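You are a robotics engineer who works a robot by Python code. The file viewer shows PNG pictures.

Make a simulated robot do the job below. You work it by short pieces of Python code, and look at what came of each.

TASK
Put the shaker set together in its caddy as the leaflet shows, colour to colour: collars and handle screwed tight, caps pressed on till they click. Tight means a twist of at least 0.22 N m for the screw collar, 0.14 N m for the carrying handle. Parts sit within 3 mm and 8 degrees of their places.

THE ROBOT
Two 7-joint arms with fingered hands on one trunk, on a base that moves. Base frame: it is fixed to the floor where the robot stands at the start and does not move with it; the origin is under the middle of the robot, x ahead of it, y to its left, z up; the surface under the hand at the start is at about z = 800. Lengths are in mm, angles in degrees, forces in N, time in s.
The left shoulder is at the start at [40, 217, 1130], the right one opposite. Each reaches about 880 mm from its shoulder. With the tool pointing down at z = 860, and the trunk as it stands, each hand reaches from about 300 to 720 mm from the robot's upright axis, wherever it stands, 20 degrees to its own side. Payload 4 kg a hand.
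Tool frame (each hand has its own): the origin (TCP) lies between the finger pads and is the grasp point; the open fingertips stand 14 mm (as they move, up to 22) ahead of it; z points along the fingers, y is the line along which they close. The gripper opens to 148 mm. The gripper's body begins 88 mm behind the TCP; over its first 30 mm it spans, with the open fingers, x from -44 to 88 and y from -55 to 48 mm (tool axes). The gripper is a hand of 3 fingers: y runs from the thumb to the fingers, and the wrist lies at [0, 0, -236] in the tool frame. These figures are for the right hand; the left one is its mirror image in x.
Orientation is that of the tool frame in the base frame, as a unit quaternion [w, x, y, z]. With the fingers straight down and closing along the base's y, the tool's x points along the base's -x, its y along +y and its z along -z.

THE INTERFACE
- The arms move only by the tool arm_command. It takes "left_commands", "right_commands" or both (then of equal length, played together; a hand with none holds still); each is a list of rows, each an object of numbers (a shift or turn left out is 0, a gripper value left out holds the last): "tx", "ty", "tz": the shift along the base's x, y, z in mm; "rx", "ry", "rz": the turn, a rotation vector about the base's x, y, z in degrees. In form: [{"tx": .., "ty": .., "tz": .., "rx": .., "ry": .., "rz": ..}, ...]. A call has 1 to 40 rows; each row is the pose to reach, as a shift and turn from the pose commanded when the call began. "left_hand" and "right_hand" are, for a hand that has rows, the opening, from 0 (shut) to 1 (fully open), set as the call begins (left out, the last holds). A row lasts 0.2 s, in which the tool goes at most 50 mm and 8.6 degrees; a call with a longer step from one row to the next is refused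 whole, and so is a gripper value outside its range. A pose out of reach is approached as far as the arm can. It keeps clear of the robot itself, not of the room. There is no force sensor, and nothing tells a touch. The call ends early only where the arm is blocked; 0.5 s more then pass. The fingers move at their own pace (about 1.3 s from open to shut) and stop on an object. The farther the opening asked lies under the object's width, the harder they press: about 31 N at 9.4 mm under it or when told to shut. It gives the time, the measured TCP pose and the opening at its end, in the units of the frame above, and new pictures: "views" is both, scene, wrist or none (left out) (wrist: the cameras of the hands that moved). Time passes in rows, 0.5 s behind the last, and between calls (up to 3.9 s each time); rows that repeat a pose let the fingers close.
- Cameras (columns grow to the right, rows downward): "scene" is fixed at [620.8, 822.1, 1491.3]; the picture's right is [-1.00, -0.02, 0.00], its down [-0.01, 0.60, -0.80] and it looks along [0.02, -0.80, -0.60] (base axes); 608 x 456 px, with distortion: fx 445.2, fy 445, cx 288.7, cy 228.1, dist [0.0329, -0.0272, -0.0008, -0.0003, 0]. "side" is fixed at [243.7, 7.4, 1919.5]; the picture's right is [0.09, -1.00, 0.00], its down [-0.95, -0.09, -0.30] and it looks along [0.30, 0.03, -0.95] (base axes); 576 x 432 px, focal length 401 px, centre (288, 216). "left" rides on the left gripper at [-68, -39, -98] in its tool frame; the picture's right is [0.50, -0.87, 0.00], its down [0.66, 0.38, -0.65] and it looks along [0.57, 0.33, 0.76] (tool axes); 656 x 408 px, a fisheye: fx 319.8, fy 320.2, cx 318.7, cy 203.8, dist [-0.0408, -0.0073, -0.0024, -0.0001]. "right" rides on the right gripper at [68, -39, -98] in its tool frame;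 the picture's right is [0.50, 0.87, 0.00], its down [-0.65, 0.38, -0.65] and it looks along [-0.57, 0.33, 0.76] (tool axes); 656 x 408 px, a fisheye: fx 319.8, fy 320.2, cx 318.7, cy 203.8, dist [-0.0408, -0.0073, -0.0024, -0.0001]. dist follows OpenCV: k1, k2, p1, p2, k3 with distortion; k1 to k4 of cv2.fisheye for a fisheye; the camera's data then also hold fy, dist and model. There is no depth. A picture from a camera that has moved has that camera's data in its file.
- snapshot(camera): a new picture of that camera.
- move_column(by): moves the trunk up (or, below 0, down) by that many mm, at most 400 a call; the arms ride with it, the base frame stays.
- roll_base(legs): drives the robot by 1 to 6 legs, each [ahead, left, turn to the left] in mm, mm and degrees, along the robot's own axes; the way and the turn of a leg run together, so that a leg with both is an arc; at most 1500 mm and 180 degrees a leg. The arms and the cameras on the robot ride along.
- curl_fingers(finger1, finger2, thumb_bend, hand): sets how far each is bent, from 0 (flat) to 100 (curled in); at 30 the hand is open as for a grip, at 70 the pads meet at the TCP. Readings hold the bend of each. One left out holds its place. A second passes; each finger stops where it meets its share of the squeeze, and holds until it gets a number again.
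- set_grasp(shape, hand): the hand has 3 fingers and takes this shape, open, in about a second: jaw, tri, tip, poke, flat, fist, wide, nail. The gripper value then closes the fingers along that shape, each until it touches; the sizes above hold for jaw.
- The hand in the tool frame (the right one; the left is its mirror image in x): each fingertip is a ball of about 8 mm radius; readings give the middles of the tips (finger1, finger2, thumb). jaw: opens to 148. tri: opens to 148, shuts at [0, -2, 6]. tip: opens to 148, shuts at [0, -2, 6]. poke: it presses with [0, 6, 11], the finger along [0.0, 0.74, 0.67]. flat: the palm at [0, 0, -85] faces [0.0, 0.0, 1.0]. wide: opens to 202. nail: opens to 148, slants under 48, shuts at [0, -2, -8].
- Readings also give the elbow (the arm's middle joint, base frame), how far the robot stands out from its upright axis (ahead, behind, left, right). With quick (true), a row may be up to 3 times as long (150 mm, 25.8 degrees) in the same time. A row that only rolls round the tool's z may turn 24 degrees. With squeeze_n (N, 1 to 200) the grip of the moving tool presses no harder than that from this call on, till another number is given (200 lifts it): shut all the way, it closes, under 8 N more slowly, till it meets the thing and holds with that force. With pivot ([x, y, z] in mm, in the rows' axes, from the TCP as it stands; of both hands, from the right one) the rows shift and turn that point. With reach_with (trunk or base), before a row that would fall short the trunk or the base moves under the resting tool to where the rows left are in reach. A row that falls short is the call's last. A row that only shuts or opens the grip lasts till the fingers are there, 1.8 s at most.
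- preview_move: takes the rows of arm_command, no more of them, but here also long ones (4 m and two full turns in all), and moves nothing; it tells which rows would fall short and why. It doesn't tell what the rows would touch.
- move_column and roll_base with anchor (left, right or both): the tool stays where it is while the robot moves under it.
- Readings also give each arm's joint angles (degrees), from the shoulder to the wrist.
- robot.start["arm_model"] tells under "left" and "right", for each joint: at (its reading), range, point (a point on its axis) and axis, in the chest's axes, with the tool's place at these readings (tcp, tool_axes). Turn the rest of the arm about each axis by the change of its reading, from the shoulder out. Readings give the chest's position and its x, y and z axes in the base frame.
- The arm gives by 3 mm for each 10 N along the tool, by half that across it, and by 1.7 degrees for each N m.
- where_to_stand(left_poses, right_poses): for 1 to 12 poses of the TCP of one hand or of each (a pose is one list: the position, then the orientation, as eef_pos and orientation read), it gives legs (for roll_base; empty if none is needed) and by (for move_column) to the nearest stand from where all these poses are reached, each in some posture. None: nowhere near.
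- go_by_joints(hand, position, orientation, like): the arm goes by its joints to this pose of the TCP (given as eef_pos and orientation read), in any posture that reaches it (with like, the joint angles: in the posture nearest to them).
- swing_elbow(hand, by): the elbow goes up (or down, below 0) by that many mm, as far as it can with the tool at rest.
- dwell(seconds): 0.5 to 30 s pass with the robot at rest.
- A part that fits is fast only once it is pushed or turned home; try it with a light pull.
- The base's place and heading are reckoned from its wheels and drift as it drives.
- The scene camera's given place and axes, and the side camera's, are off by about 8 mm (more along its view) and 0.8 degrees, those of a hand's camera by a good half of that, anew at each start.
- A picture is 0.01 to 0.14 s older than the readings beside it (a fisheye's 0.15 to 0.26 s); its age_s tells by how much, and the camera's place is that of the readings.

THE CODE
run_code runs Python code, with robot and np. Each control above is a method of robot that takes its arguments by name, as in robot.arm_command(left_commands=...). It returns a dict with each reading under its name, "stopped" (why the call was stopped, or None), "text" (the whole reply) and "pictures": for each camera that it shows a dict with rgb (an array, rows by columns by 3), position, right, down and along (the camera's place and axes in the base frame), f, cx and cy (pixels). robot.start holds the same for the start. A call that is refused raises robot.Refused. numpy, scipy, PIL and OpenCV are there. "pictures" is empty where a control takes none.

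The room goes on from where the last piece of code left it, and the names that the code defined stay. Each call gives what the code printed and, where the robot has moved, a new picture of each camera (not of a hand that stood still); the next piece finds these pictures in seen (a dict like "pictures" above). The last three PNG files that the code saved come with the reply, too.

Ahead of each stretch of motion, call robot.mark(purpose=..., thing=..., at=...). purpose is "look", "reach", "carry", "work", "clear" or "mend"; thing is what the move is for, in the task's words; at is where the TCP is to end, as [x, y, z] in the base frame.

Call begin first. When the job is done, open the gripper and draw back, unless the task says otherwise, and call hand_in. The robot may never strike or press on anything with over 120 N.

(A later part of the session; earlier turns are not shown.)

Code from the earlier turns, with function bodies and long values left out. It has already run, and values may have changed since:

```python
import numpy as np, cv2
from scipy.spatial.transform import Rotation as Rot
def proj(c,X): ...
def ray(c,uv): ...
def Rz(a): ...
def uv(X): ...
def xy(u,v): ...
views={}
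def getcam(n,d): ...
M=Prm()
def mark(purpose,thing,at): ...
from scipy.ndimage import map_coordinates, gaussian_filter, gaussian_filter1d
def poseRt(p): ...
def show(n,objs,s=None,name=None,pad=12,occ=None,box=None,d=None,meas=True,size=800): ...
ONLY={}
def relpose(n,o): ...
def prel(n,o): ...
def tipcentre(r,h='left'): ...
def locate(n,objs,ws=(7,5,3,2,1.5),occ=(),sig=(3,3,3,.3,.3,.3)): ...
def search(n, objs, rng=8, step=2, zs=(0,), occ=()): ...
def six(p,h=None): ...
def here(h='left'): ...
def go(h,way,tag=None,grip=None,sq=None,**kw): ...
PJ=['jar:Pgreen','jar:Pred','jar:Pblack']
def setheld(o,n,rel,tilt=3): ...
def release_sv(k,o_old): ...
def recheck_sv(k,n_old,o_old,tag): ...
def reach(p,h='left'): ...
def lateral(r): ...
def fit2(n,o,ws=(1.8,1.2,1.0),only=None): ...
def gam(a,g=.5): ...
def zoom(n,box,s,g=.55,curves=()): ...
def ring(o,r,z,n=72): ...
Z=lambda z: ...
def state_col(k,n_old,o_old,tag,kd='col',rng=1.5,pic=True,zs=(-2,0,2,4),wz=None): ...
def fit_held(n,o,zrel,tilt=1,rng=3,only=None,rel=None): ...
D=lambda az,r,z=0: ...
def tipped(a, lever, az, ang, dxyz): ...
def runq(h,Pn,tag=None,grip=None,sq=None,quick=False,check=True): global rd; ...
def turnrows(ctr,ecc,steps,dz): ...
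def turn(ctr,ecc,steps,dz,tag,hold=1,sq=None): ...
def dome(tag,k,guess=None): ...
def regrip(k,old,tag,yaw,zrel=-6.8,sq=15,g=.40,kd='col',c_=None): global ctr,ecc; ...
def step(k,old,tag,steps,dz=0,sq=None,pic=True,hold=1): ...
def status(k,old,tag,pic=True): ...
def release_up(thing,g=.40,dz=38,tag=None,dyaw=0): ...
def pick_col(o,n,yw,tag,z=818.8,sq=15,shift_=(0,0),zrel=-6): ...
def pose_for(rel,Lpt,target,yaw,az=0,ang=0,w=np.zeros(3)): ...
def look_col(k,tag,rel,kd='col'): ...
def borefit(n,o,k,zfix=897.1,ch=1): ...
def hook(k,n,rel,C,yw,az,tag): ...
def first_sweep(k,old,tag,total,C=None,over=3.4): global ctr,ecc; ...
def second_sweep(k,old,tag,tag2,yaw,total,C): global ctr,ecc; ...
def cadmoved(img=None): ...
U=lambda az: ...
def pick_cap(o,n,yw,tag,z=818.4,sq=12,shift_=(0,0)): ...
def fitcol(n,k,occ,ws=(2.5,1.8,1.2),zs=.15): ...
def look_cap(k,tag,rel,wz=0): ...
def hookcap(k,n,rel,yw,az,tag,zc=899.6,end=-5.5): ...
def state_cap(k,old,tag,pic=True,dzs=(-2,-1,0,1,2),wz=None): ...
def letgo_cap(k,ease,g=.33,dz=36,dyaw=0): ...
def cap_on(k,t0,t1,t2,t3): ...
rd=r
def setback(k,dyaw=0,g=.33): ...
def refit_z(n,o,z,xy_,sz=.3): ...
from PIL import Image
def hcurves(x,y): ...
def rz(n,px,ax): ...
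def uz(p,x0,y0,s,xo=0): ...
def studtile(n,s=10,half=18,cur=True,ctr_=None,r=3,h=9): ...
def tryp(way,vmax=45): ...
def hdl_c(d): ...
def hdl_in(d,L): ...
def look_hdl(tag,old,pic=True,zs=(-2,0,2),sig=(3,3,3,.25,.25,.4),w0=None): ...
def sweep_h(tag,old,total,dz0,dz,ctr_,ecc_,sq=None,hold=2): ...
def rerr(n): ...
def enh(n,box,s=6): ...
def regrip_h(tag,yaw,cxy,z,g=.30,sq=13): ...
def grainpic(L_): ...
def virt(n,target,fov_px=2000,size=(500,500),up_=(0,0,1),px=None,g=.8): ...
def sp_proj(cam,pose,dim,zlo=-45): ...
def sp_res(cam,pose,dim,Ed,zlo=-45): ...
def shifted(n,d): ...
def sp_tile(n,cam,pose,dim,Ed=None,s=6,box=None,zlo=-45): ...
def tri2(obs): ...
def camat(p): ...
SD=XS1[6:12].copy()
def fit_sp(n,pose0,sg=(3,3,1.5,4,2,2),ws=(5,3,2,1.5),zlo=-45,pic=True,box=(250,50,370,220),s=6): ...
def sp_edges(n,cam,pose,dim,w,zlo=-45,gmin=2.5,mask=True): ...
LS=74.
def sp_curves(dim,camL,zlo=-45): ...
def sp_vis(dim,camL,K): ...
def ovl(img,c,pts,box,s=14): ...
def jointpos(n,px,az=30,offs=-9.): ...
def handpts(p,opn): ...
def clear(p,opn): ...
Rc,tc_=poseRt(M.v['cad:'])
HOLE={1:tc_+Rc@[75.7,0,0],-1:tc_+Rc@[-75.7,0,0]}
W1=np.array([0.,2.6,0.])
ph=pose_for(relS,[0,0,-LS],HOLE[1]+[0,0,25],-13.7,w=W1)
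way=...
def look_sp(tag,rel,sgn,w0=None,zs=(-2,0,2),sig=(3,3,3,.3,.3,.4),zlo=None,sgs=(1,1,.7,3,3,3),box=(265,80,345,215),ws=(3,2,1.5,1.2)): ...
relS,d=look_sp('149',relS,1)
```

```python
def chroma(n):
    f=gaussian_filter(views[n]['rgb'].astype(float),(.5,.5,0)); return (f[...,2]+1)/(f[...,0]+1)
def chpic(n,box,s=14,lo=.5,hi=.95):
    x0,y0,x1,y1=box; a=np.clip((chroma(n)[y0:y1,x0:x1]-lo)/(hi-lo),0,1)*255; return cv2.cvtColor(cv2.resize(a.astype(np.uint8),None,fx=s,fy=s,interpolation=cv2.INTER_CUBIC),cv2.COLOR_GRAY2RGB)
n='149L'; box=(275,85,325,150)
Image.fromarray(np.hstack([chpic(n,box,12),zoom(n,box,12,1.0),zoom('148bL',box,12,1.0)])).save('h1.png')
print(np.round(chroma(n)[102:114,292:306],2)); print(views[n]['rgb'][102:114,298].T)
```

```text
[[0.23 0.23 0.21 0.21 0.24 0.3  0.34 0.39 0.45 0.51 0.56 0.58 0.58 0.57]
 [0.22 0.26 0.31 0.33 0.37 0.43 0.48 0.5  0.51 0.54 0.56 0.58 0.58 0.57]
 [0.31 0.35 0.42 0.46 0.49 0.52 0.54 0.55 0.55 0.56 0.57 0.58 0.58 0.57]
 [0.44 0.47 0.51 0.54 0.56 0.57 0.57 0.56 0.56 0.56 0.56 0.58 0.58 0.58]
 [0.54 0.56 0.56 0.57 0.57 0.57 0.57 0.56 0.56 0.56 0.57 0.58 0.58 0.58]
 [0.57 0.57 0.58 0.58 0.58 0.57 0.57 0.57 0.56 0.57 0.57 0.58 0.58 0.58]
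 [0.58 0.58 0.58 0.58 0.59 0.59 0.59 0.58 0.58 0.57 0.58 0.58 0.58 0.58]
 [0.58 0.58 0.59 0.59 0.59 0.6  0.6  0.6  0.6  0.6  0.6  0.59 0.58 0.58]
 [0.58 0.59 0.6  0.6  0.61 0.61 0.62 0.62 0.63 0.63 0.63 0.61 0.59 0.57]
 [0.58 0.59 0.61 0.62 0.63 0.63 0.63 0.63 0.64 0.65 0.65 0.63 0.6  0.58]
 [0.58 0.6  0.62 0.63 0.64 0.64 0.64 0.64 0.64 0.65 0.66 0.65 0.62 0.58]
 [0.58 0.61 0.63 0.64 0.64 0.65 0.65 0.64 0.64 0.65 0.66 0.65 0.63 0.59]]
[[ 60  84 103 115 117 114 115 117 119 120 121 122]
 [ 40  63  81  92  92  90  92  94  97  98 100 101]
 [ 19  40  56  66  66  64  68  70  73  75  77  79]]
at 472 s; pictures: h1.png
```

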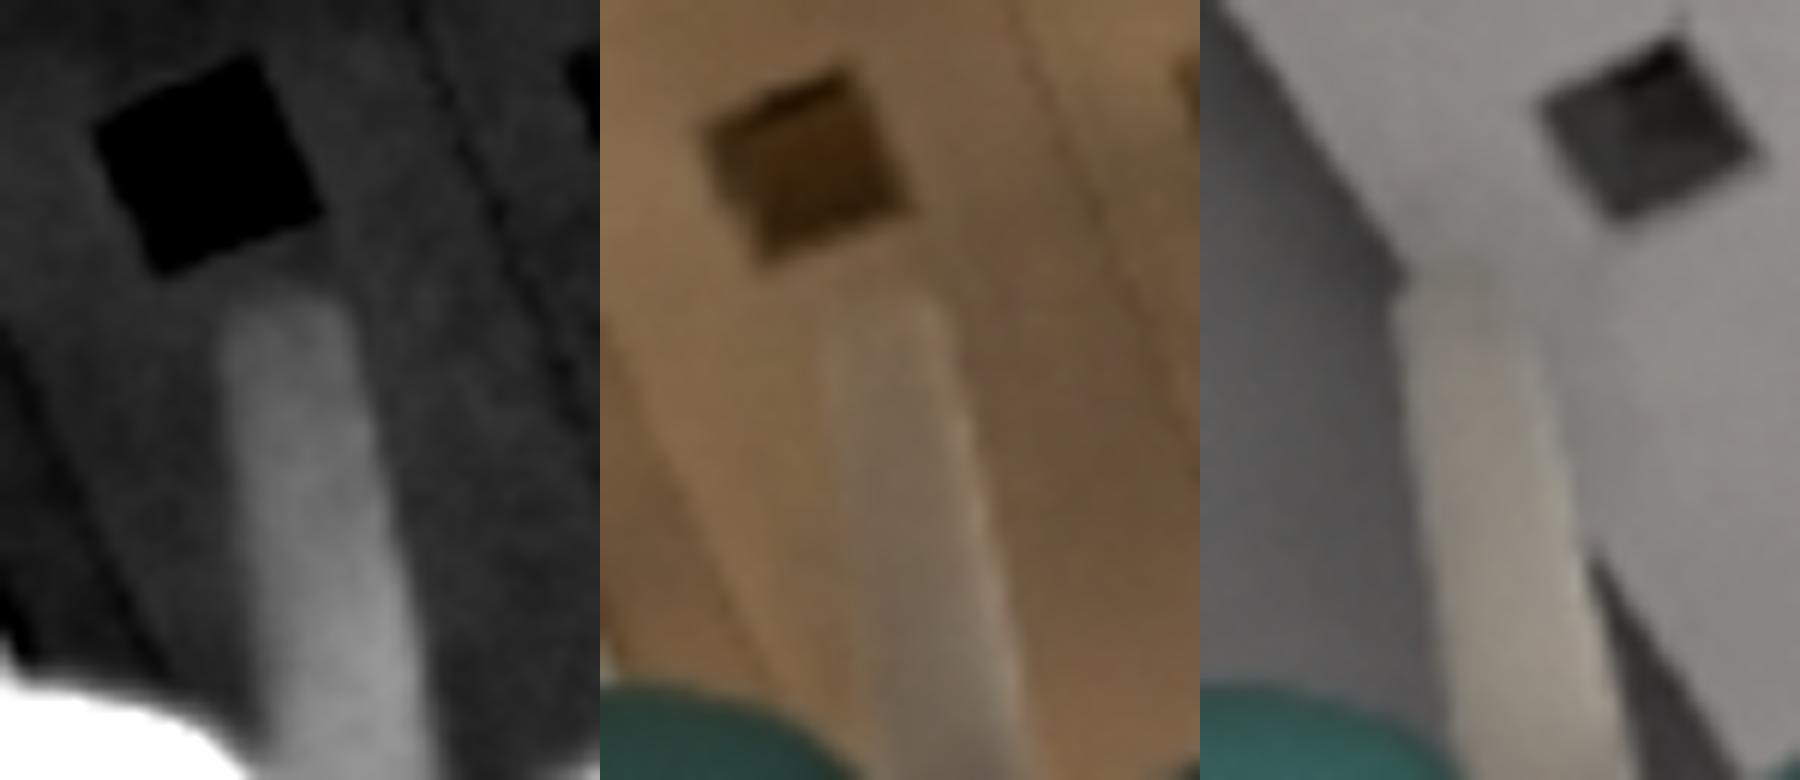

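```python
_spe=sp_edges
def sp_edges(n,cam,pose,dim,w,zlo=-45,gmin=2.5,mask=True):
    res=_spe(n,cam,pose,dim,w,zlo,gmin)
    if not USECH: return res
    c=views[n]; ch=np.clip(chroma(n),USECH,.78); keep_=c['fl']
    c['fl']=np.repeat((ch*600)[...,None],3,2); r2=_spe(n,cam,pose,dim,w,zlo,3.); c['fl']=keep_
    out=[e for e in res if e[0] in('rim','back')]
    for k,i,q,nn in r2:
        if k in('s-1','s1','tip'):
            j=np.clip(np.round(q-nn*3).astype(int),0,[655,407]); ok=ch[j[:,1],j[:,0]]<.68; out.append((k,i[ok],q[ok],nn[ok]))
    return out
USECH=.57
rel0=relpose('148bL','spx:h148b')
relS,d=look_sp('149',rel0,1,w0=M.v['w149L'].copy(),zs=(0,),ws=(3.5,2.5,2,1.5))
n='149L'; cam=getcam(n,M.v); box=(275,85,325,150); a=chpic(n,box,14)
pr_,K,cl=sp_proj(cam,M.v['spx:h149'],SD,None)
for k in('tip','s1','s-1'):
    for p in pr_[k][0]: cv2.circle(a,(int(round((p[0]+.5-box[0])*14-.5)),int(round((p[1]+.5-box[1])*14-.5))),2,(255,0,255),-1)
Image.fromarray(a).save('h1.png')
```

```text
w149L [-2.16  1.64  1.07 -0.01 -0.26  0.06] [0.33 0.41 0.39 0.17 0.17 0.08]
spoon [ 476.73 -412.23  932.33 -113.15    0.19    1.87] sd [0.29 0.21 0.55 0.76 0.14 0.17] n {'rim': 11, 'back': 20, 's-1': 14, 's1': 11, 'tip': 11}
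in tool [-0.84  0.64 16.35] axis [-2.82 -8.39 -0.  ] yaw -99.63
tip - hole [-4.62 -0.49 26.18] local [-4.06 -2.27 26.17] tilt [0.19 1.87] facing -113.1
at 472 s; pictures: a.png, h1.png
```

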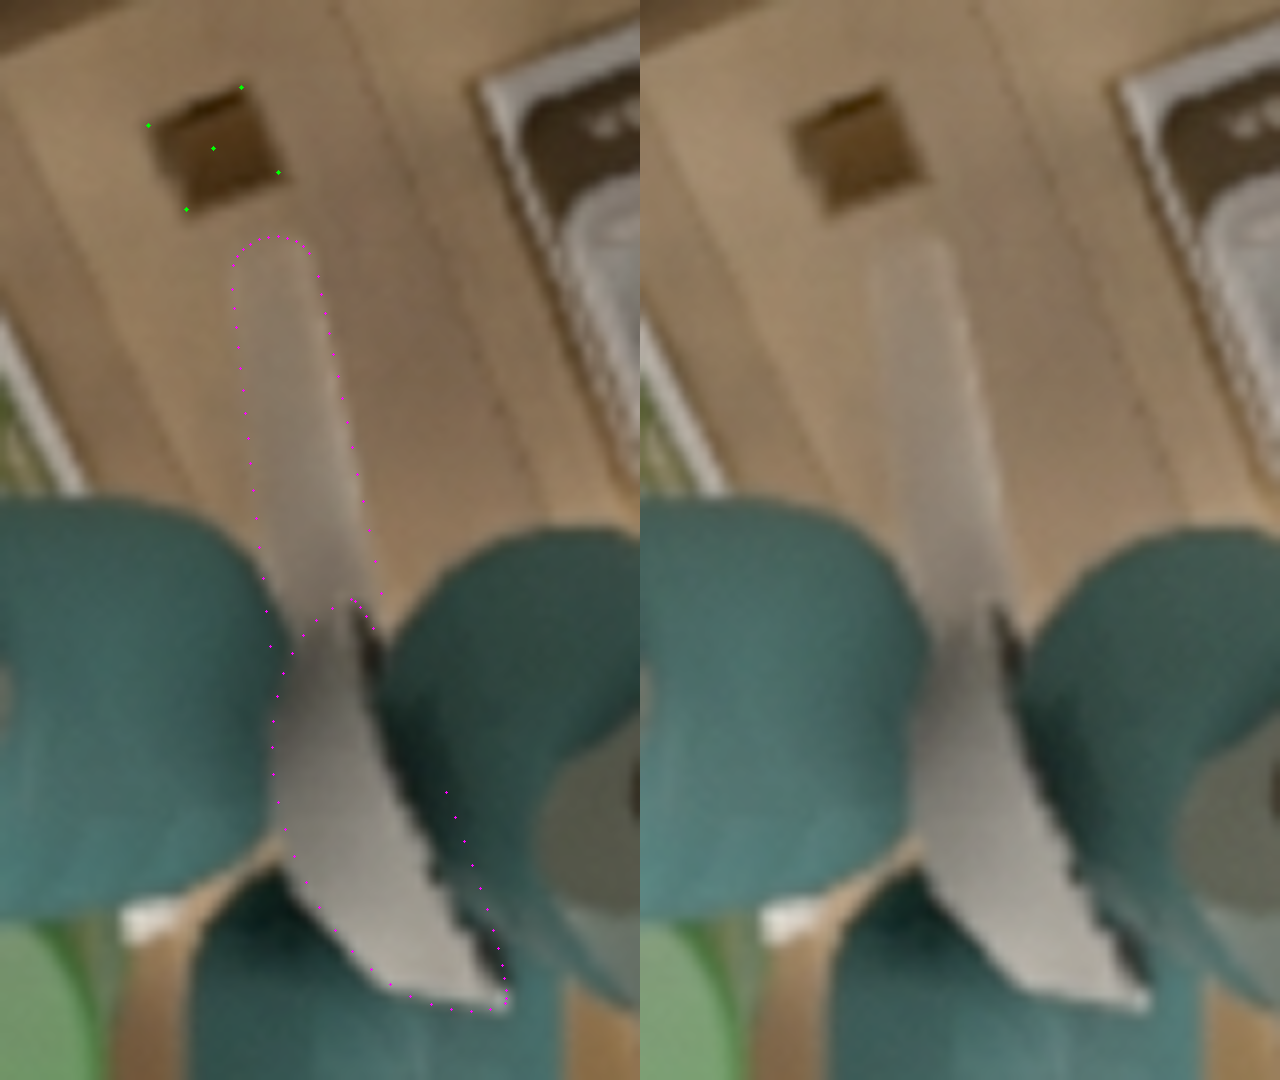

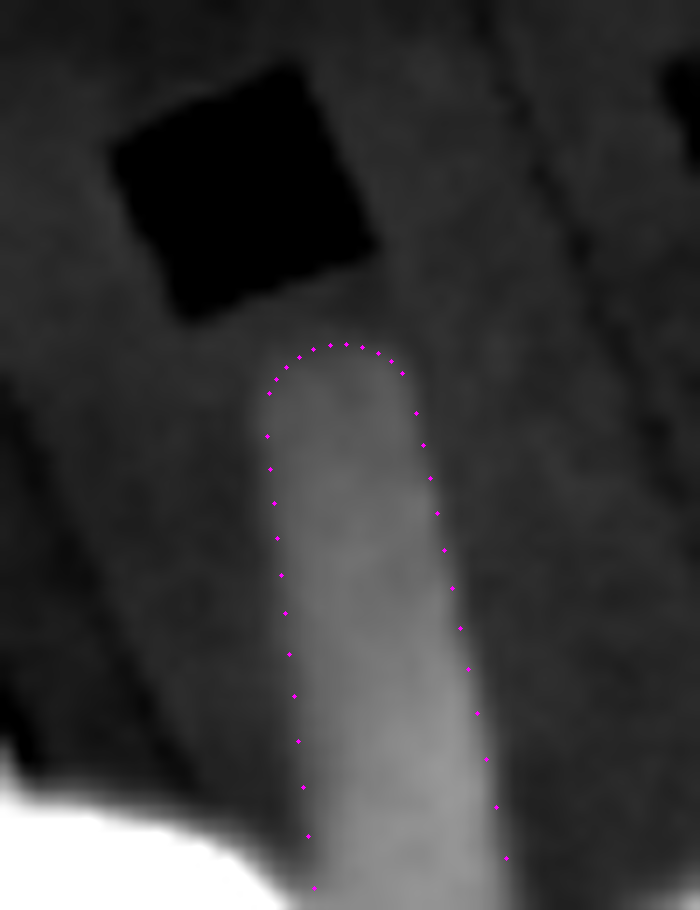

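```python
def aim_sp(rel,n,target,yaw=None,frac=1.):
    # new command from the last view: moves the tip to target, turns the stem upright
    a=here(); o='spx:h'+n[:-1]; R,t=poseRt(M.v[o]); tip=t+R@[0,0,-LS]; v=np.degrees(np.cross(R[:,2],[0,0,1.]))*frac
    Q=Rot.from_rotvec(np.radians(v)).as_matrix(); tcp=a[:3]+M.v['w'+n][:3]; b=a.copy(); b[4:]+=v[:2]; b[:3]+=np.array(target)-(tcp+Q@(tip-tcp)); return b
b=aim_sp(relS,'149L',HOLE[1]+[-0.55,0.2,5]); print(b,clear(b+np.r_[M.v['w149L'][:3],0,0,0]+Z(-25),0))
mark('carry','spoon',b)
m=b+Z(9); go('left',[m,b],tag='150',vmax=10,hold=2)
USECH=0
relS,d=look_sp('150',relS,1,w0=M.v['w149L'].copy(),zs=(-1,0,1),ws=(2,1.5,1.2))
```

```text
[ 479.36 -410.84  926.33  -13.7    -8.85   -0.48] {'knob': 10.9, 'shaft': 20.1, 'green': 3.2, 'black': 7.3}
t 473.4 stop None cmd [ 479.36 -410.84  926.33  -13.7    -8.85   -0.48] err [1.04 1.74 1.27] rot err [ 0.13  0.02 -0.12] gap 6.9
   q [73.5, 12.9, -81.3, 74.0, -142.3, 99.6, -13.9] tips [[-10.7, 6.3, 5.1], [9.6, 4.9, 6.3], [-0.5, -10.8, 5.6]] elbow [595.6, -114.1, 1170.2]
w150L [-0.73  3.22  0.96  0.19 -0.22  0.  ] [0.32 0.39 0.4  0.18 0.19 0.09]
spoon [ 479.87 -409.71  911.33 -112.74    0.03   -0.07] sd [0.28 0.22 0.59 0.72 0.15 0.17] n {'rim': 11, 'back': 17, 's-1': 14, 's1': 4, 'tip': 11}
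in tool [-0.94  0.57 16.11] axis [-2.67 -8.26 -0.  ] yaw -99.3
tip - hole [1.03 1.83 5.14] local [0.22 2.09 5.14] tilt [ 0.03 -0.07] facing -112.7
at 473 s; pictures: scene, left, side, a.png
```

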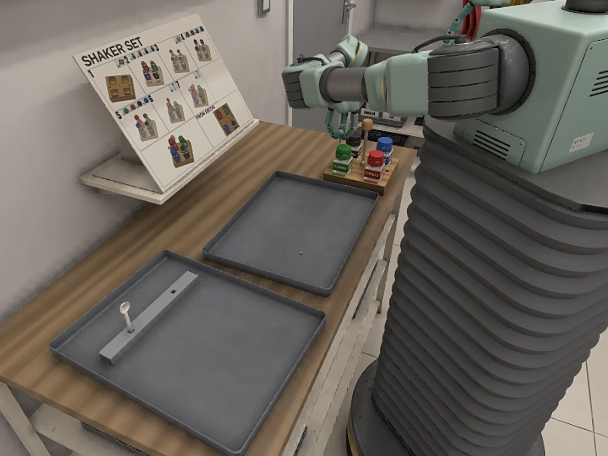

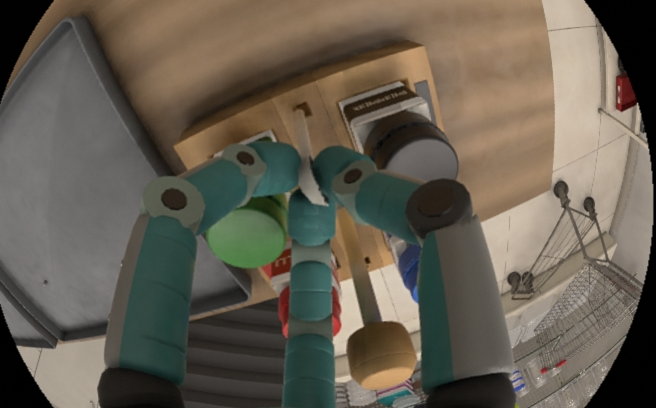

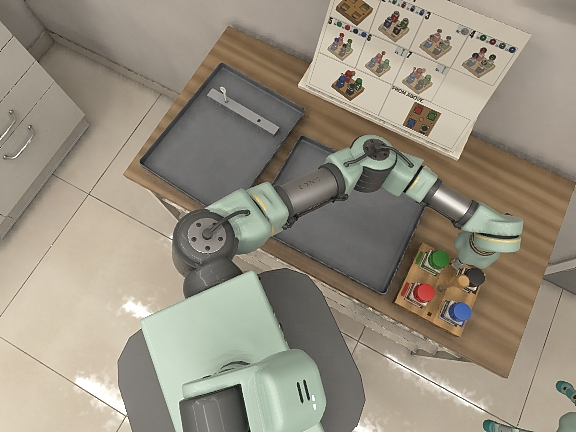

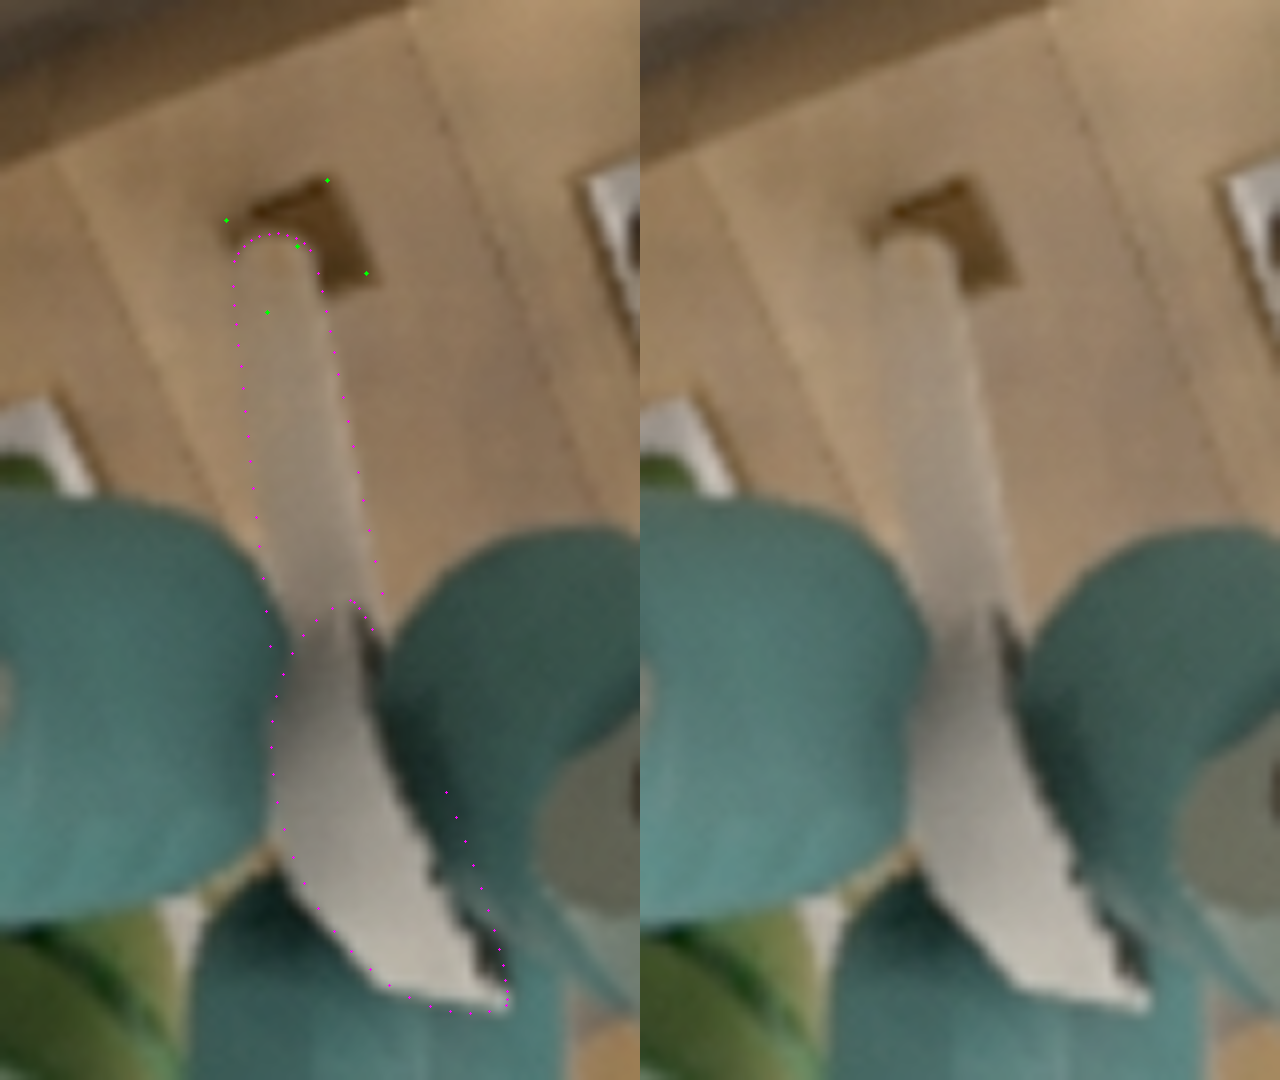

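```python
a=here(); b=a.copy(); b[:3]+=[-1.45,-1.8,-2.6]
runq('left',[(a+b)/2,b,b,b],'151')
relS,d=look_sp('151',relS,1,w0=M.v['w150L'].copy(),zs=(-1,0,1),ws=(1.5,1.2),box=(270,85,335,150))
```

```text
t 474.3 stop None cmd [ 477.91 -412.64  923.73  -13.7    -8.85   -0.48] err [1.09 1.94 1.47] rot err [ 0.25  0.01 -0.12] gap 6.9
   q [73.4, 12.4, -81.3, 73.1, -142.3, 99.2, -14.1] tips [[-10.7, 6.3, 5.1], [9.6, 4.9, 6.3], [-0.5, -10.8, 5.6]] elbow [588.2, -114.8, 1169.2]
w151L [-0.28  2.88  0.52  0.12 -0.12 -0.11] [0.29 0.38 0.39 0.18 0.17 0.09]
spoon [ 478.93 -411.93  908.56 -112.99    0.02    0.03] sd [0.28 0.22 0.6  0.77 0.14 0.16] n {'rim': 10, 'back': 16, 's-1': 14, 's1': 10, 'tip': 11}
in tool [-1.04  0.49 15.85] axis [-2.68 -8.31 -0.  ] yaw -99.44
tip - hole [-0.04 -0.41  2.36] local [ 0.13 -0.39  2.36] tilt [0.02 0.03] facing -113.0
at 474 s; pictures: scene, side, a.png
```

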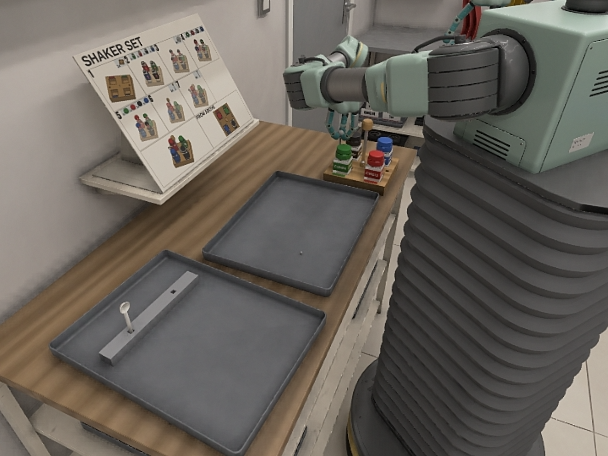

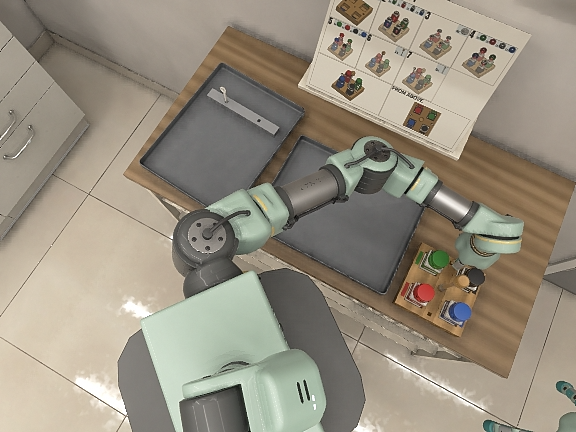

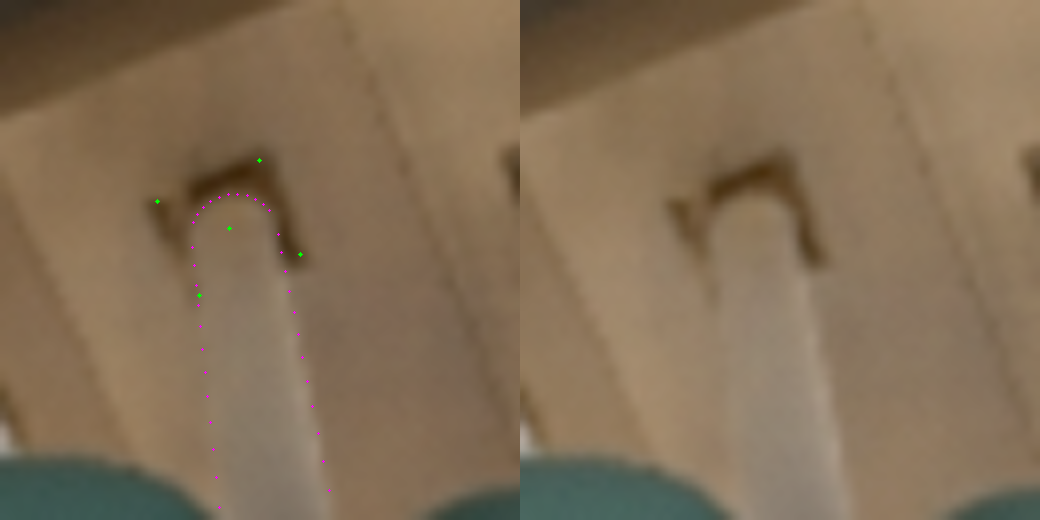

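```python
a=here(); a[1]+=.15
runq('left',[a+Z(-z_) for z_ in (1.5,3.5,6,8.5,10,10,10)],'152')
relS,d=look_sp('152',relS,1,w0=M.v['w151L'].copy(),zs=(-1,0,1),ws=(2,1.5,1.2),zlo=-62)
```

```text
t 475.8 stop None cmd [ 477.91 -412.49  913.73  -13.7    -8.85   -0.48] err [0.09 0.89 0.67] rot err [ 0.25  0.01 -0.12] gap 6.6
   q [72.4, 12.2, -81.5, 72.4, -142.6, 98.1, -14.0] tips [[-10.7, 6.3, 5.1], [9.6, 4.9, 6.3], [-0.5, -10.8, 5.6]] elbow [587.4, -113.5, 1165.5]
w152L [-0.59  2.63  0.44  0.23 -0.21 -0.07] [0.25 0.32 0.36 0.17 0.18 0.09]
spoon [ 479.1  -412.18  898.6  -114.73   -0.78   -0.74] sd [0.35 0.27 0.6  0.76 1.07 1.4 ] n {'rim': 9, 'back': 18, 's-1': 14, 's1': 7}
in tool [-1.54  0.42 15.76] axis [-1.82 -7.6  -0.  ] yaw -101.2
tip - hole [ 1.13 -1.69 -7.58] local [ 1.7  -1.11 -7.58] tilt [-0.78 -0.74] facing -114.7
at 476 s; pictures: scene, left, side, a.png
```

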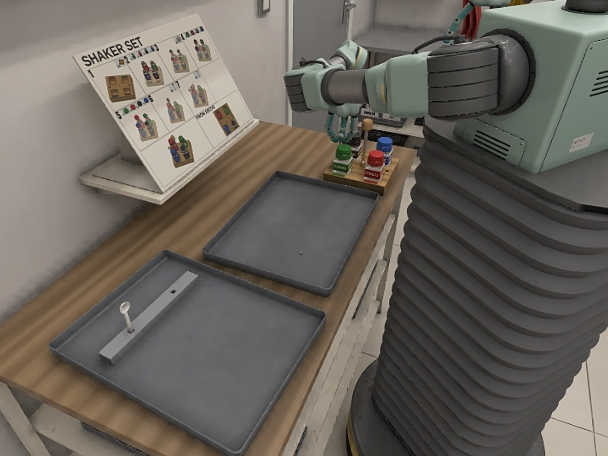

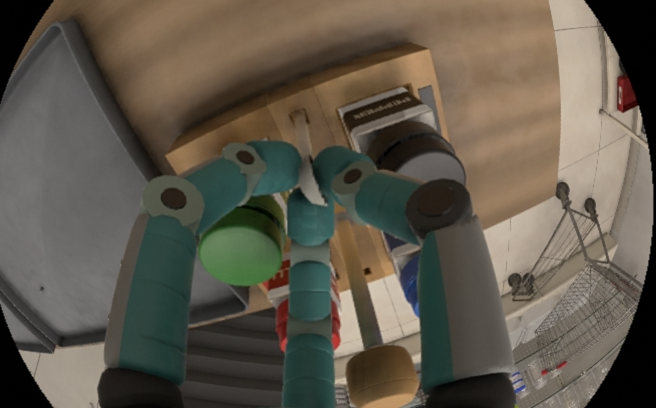

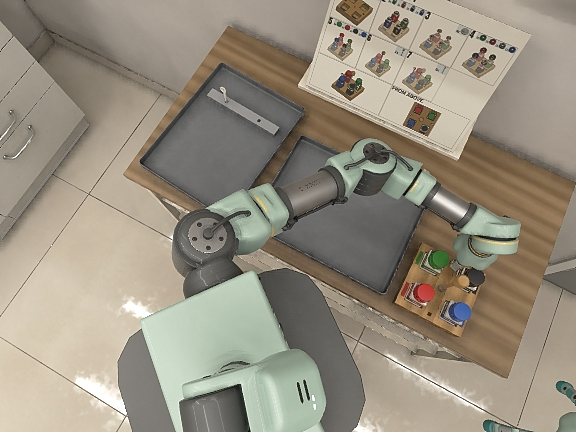

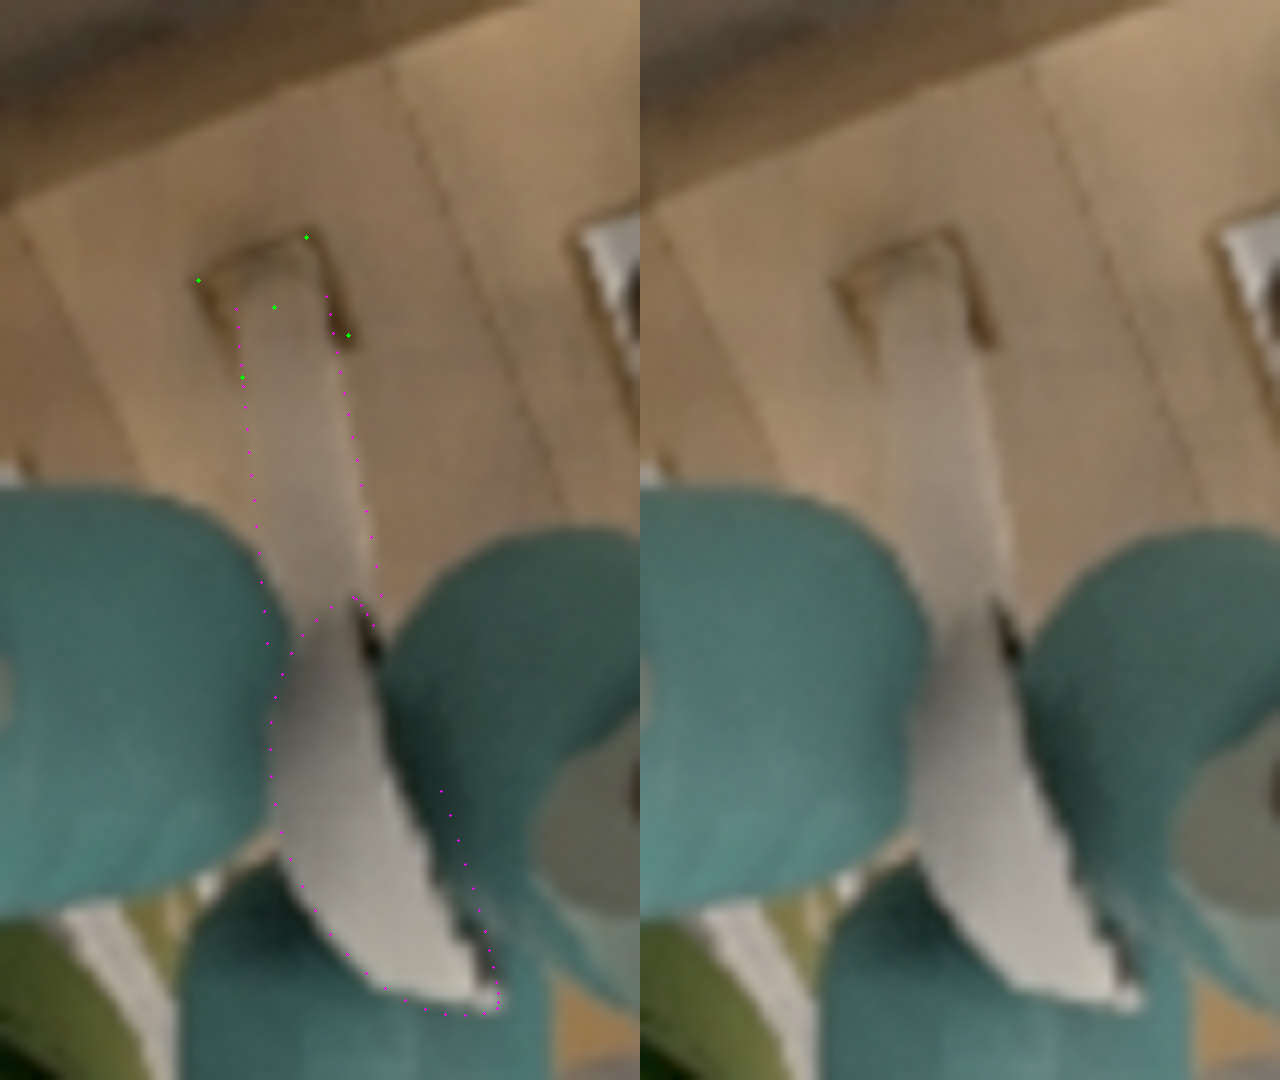

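```python
n='149L'; cam=getcam(n,M.v); box=(280,86,306,110); s=30
a=zoom(n,box,s,.6)
for hw,z_,col in((4.7,0,(0,255,0)),(3.9,-1.5,(255,255,0)),(3.9,-15,(255,0,0)),(3.9,-20,(255,0,255)),(3.9,-25,(0,255,255))):
    Q=np.array([[-hw,j*hw,z_] for j in np.linspace(-1,1,7)]+([[hw,j*hw,z_] for j in np.linspace(-1,1,7)] if z_>-5 else []))@Rc.T+HOLE[1]+[-.42,0,0]
    for p in proj(cam,Q): cv2.circle(a,(int(round((p[0]+.5-box[0])*s-.5)),int(round((p[1]+.5-box[1])*s-.5))),3,col,-1)
Image.fromarray(np.hstack([a,zoom(n,box,s,.6)])).save('h1.png')
for dz in (-8,-10,-12,-14): p=here()+np.r_[M.v['w152L'][:3],0,0,0]+Z(dz); print(dz,clear(p,0),clear(p,.45))
```

```text
-8 {'knob': 10.5, 'shaft': 20.1, 'green': 4.7, 'black': 9.5} {'knob': 8.7, 'shaft': 17.7, 'green': 3.3, 'black': 7.7}
-10 {'knob': 10.7, 'shaft': 20.1, 'green': 4.1, 'black': 8.3} {'knob': 8.8, 'shaft': 17.7, 'green': 2.7, 'black': 6.9}
-12 {'knob': 10.9, 'shaft': 20.1, 'green': 3.6, 'black': 7.1} {'knob': 9.1, 'shaft': 17.7, 'green': 2.3, 'black': 6.0}
-14 {'knob': 11.3, 'shaft': 20.1, 'green': 3.0, 'black': 6.2} {'knob': 9.5, 'shaft': 17.7, 'green': 2.1, 'black': 4.8}
at 476 s; pictures: h1.png
```

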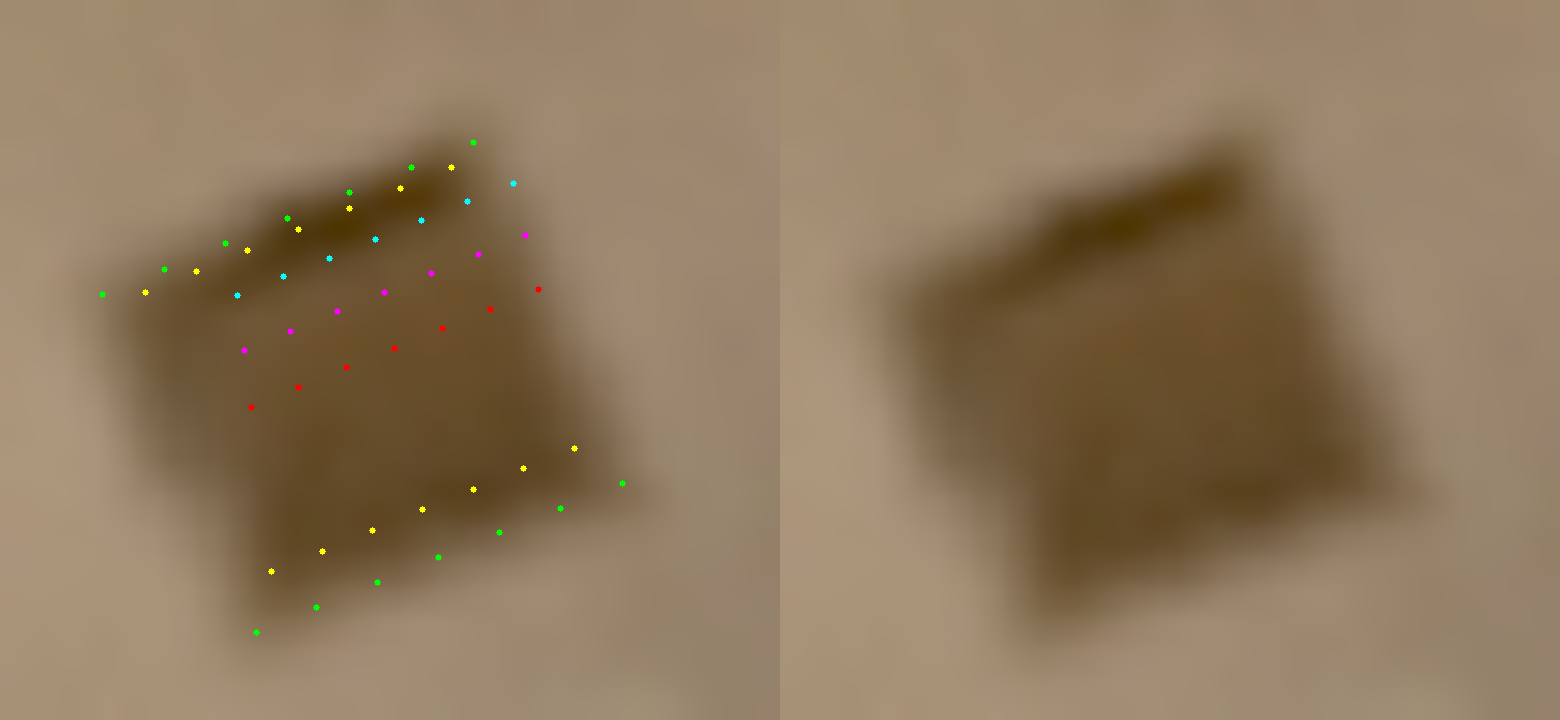

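```python
a=here()
runq('left',[a+Z(-z_) for z_ in (2.5,6,9.5,12.5,14,14,14)],'153')
relS,d=look_sp('153',relS,1,w0=M.v['w152L'].copy(),zs=(-1,0,1),ws=(2,1.5,1.2),zlo=-48); print(tipcentre(rd))
```

```text
t 477.5 stop None cmd [ 477.91 -412.49  899.73  -13.7    -8.85   -0.48] err [1.09 0.89 1.97] rot err [ 0.25  0.01 -0.12] gap 6.6
   q [71.2, 11.9, -81.7, 71.4, -142.9, 96.6, -13.9] tips [[-10.7, 6.3, 5.1], [9.6, 4.9, 6.3], [-0.5, -10.8, 5.6]] elbow [584.6, -114.2, 1157.6]
w153L [-0.24  2.78  0.6   0.18 -0.22 -0.1 ] [0.21 0.3  0.37 0.18 0.18 0.09]
spoon [ 479.61 -412.22  884.88 -115.02   -1.14   -1.21] sd [0.34 0.27 0.63 0.9  1.1  1.4 ] n {'rim': 8, 'back': 16, 's-1': 12, 's1': 11}
in tool [-1.74  0.27 15.68] axis [-1.29 -7.41 -0.  ] yaw -101.46
tip - hole [  2.24  -2.2  -21.28] local [  2.93  -1.13 -21.28] tilt [-1.14 -1.21] facing -115.0
(array([-0.9 ,  0.55]), np.float64(11.361703193870765), np.float64(5.666666666666667))
at 478 s; pictures: scene, left, side, a.png
```

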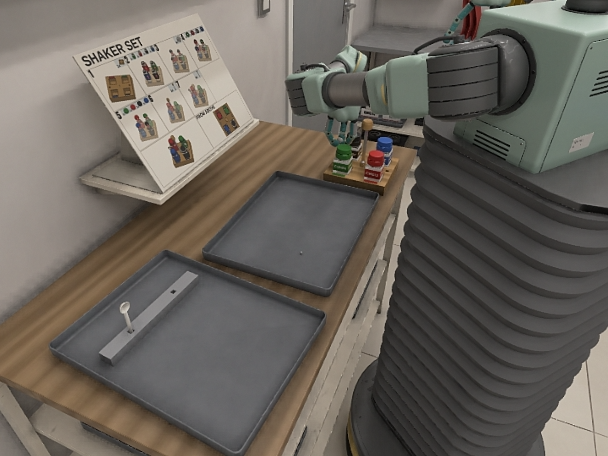

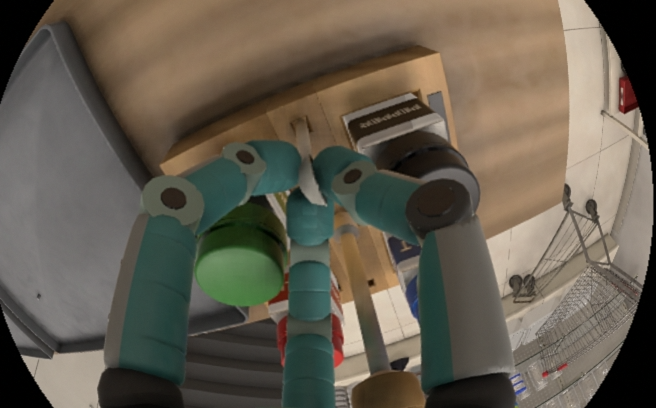

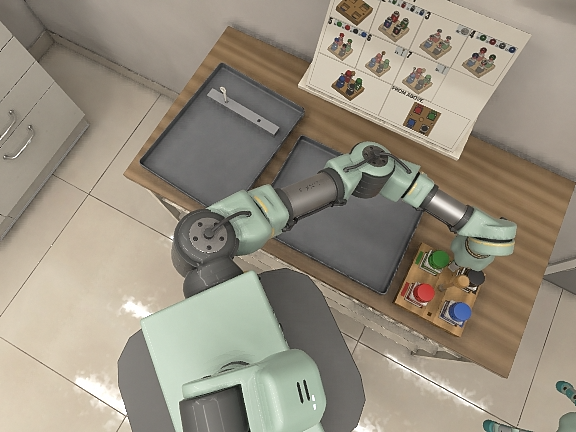

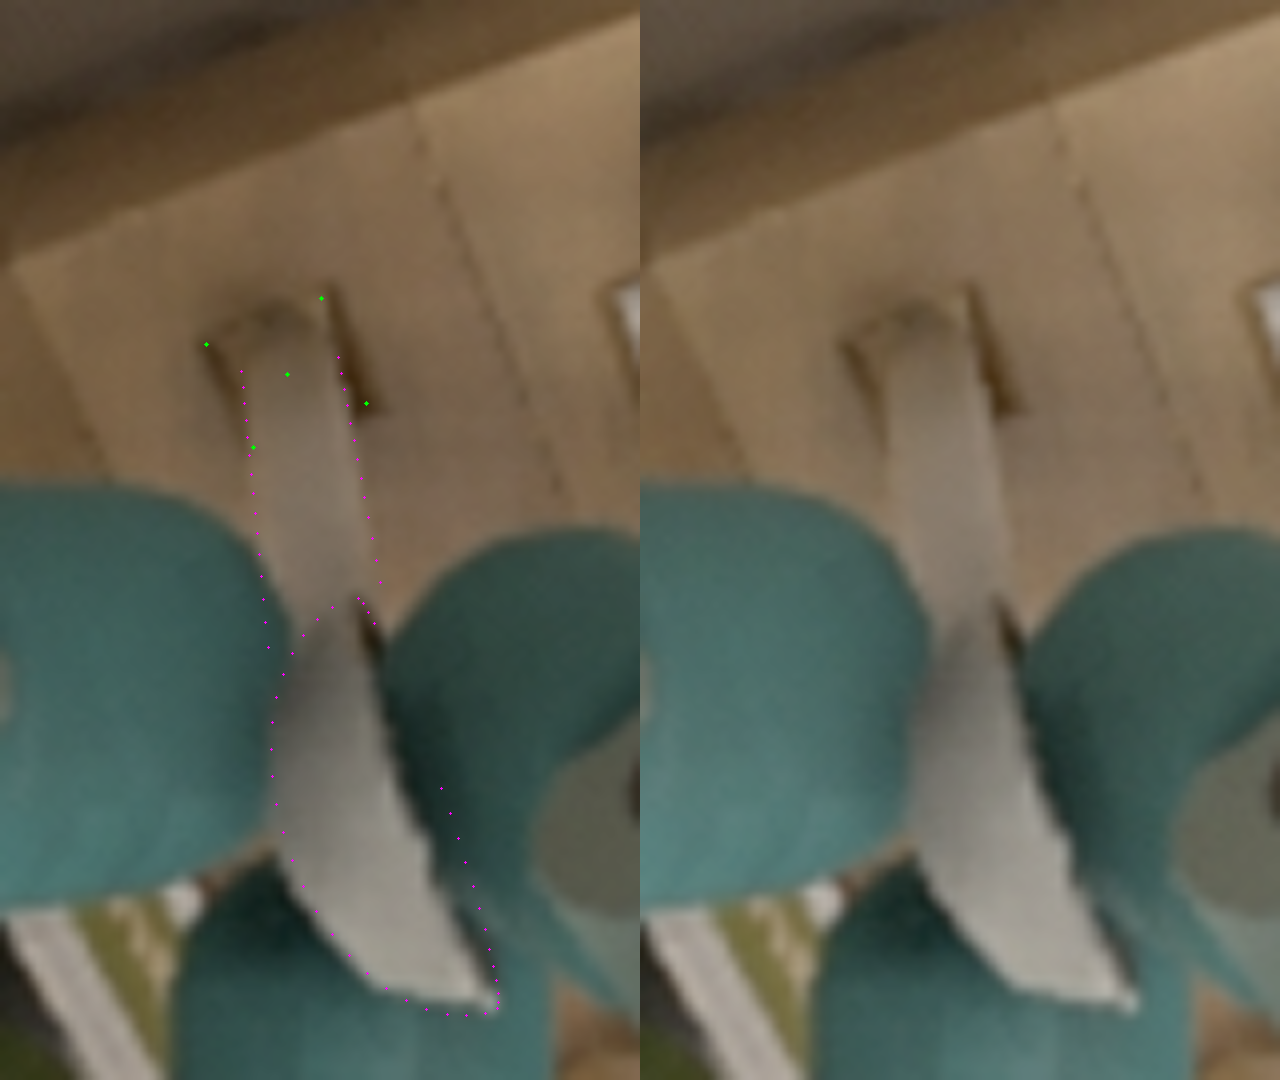

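```python
a=here(); print(clear(a+np.r_[M.v['w153L'][:3],0,0,0]+Z(-4),0))
runq('left',[a+Z(-z_) for z_ in (1.5,3,4,4,4)],'154')
relS,d=look_sp('154',relS,1,w0=M.v['w153L'].copy(),zs=(-1,0,1,2),ws=(2,1.5,1.2),zlo=-44); print(tipcentre(rd))
```

```text
{'knob': 11.9, 'shaft': 20.4, 'green': 1.8, 'black': 5.2}
t 478.6 stop None cmd [ 477.91 -412.49  895.73  -13.7    -8.85   -0.48] err [1.29 1.69 1.17] rot err [ 0.25  0.01 -0.12] gap 6.9
   q [70.8, 11.7, -81.7, 71.0, -143.0, 96.2, -13.8] tips [[-10.7, 6.3, 5.1], [9.6, 4.9, 6.3], [-0.5, -10.8, 5.6]] elbow [584.7, -113.1, 1152.8]
w154L [-0.64  2.68  0.6   0.15 -0.26 -0.12] [0.2  0.29 0.36 0.18 0.18 0.09]
spoon [ 479.26 -412.33  881.1  -114.45   -1.8    -1.75] sd [0.34 0.27 0.66 0.79 1.15 1.48] n {'rim': 8, 'back': 17, 's-1': 13, 's1': 11}
in tool [-1.79  0.25 15.46] axis [-0.65 -6.92 -0.  ] yaw -100.86
tip - hole [  2.59  -3.16 -25.02] local [  3.63  -1.88 -25.02] tilt [-1.8  -1.75] facing -114.5
(array([-0.9 ,  0.55]), np.float64(11.361703193870765), np.float64(5.666666666666667))
at 479 s; pictures: scene, left, side, a.png
```

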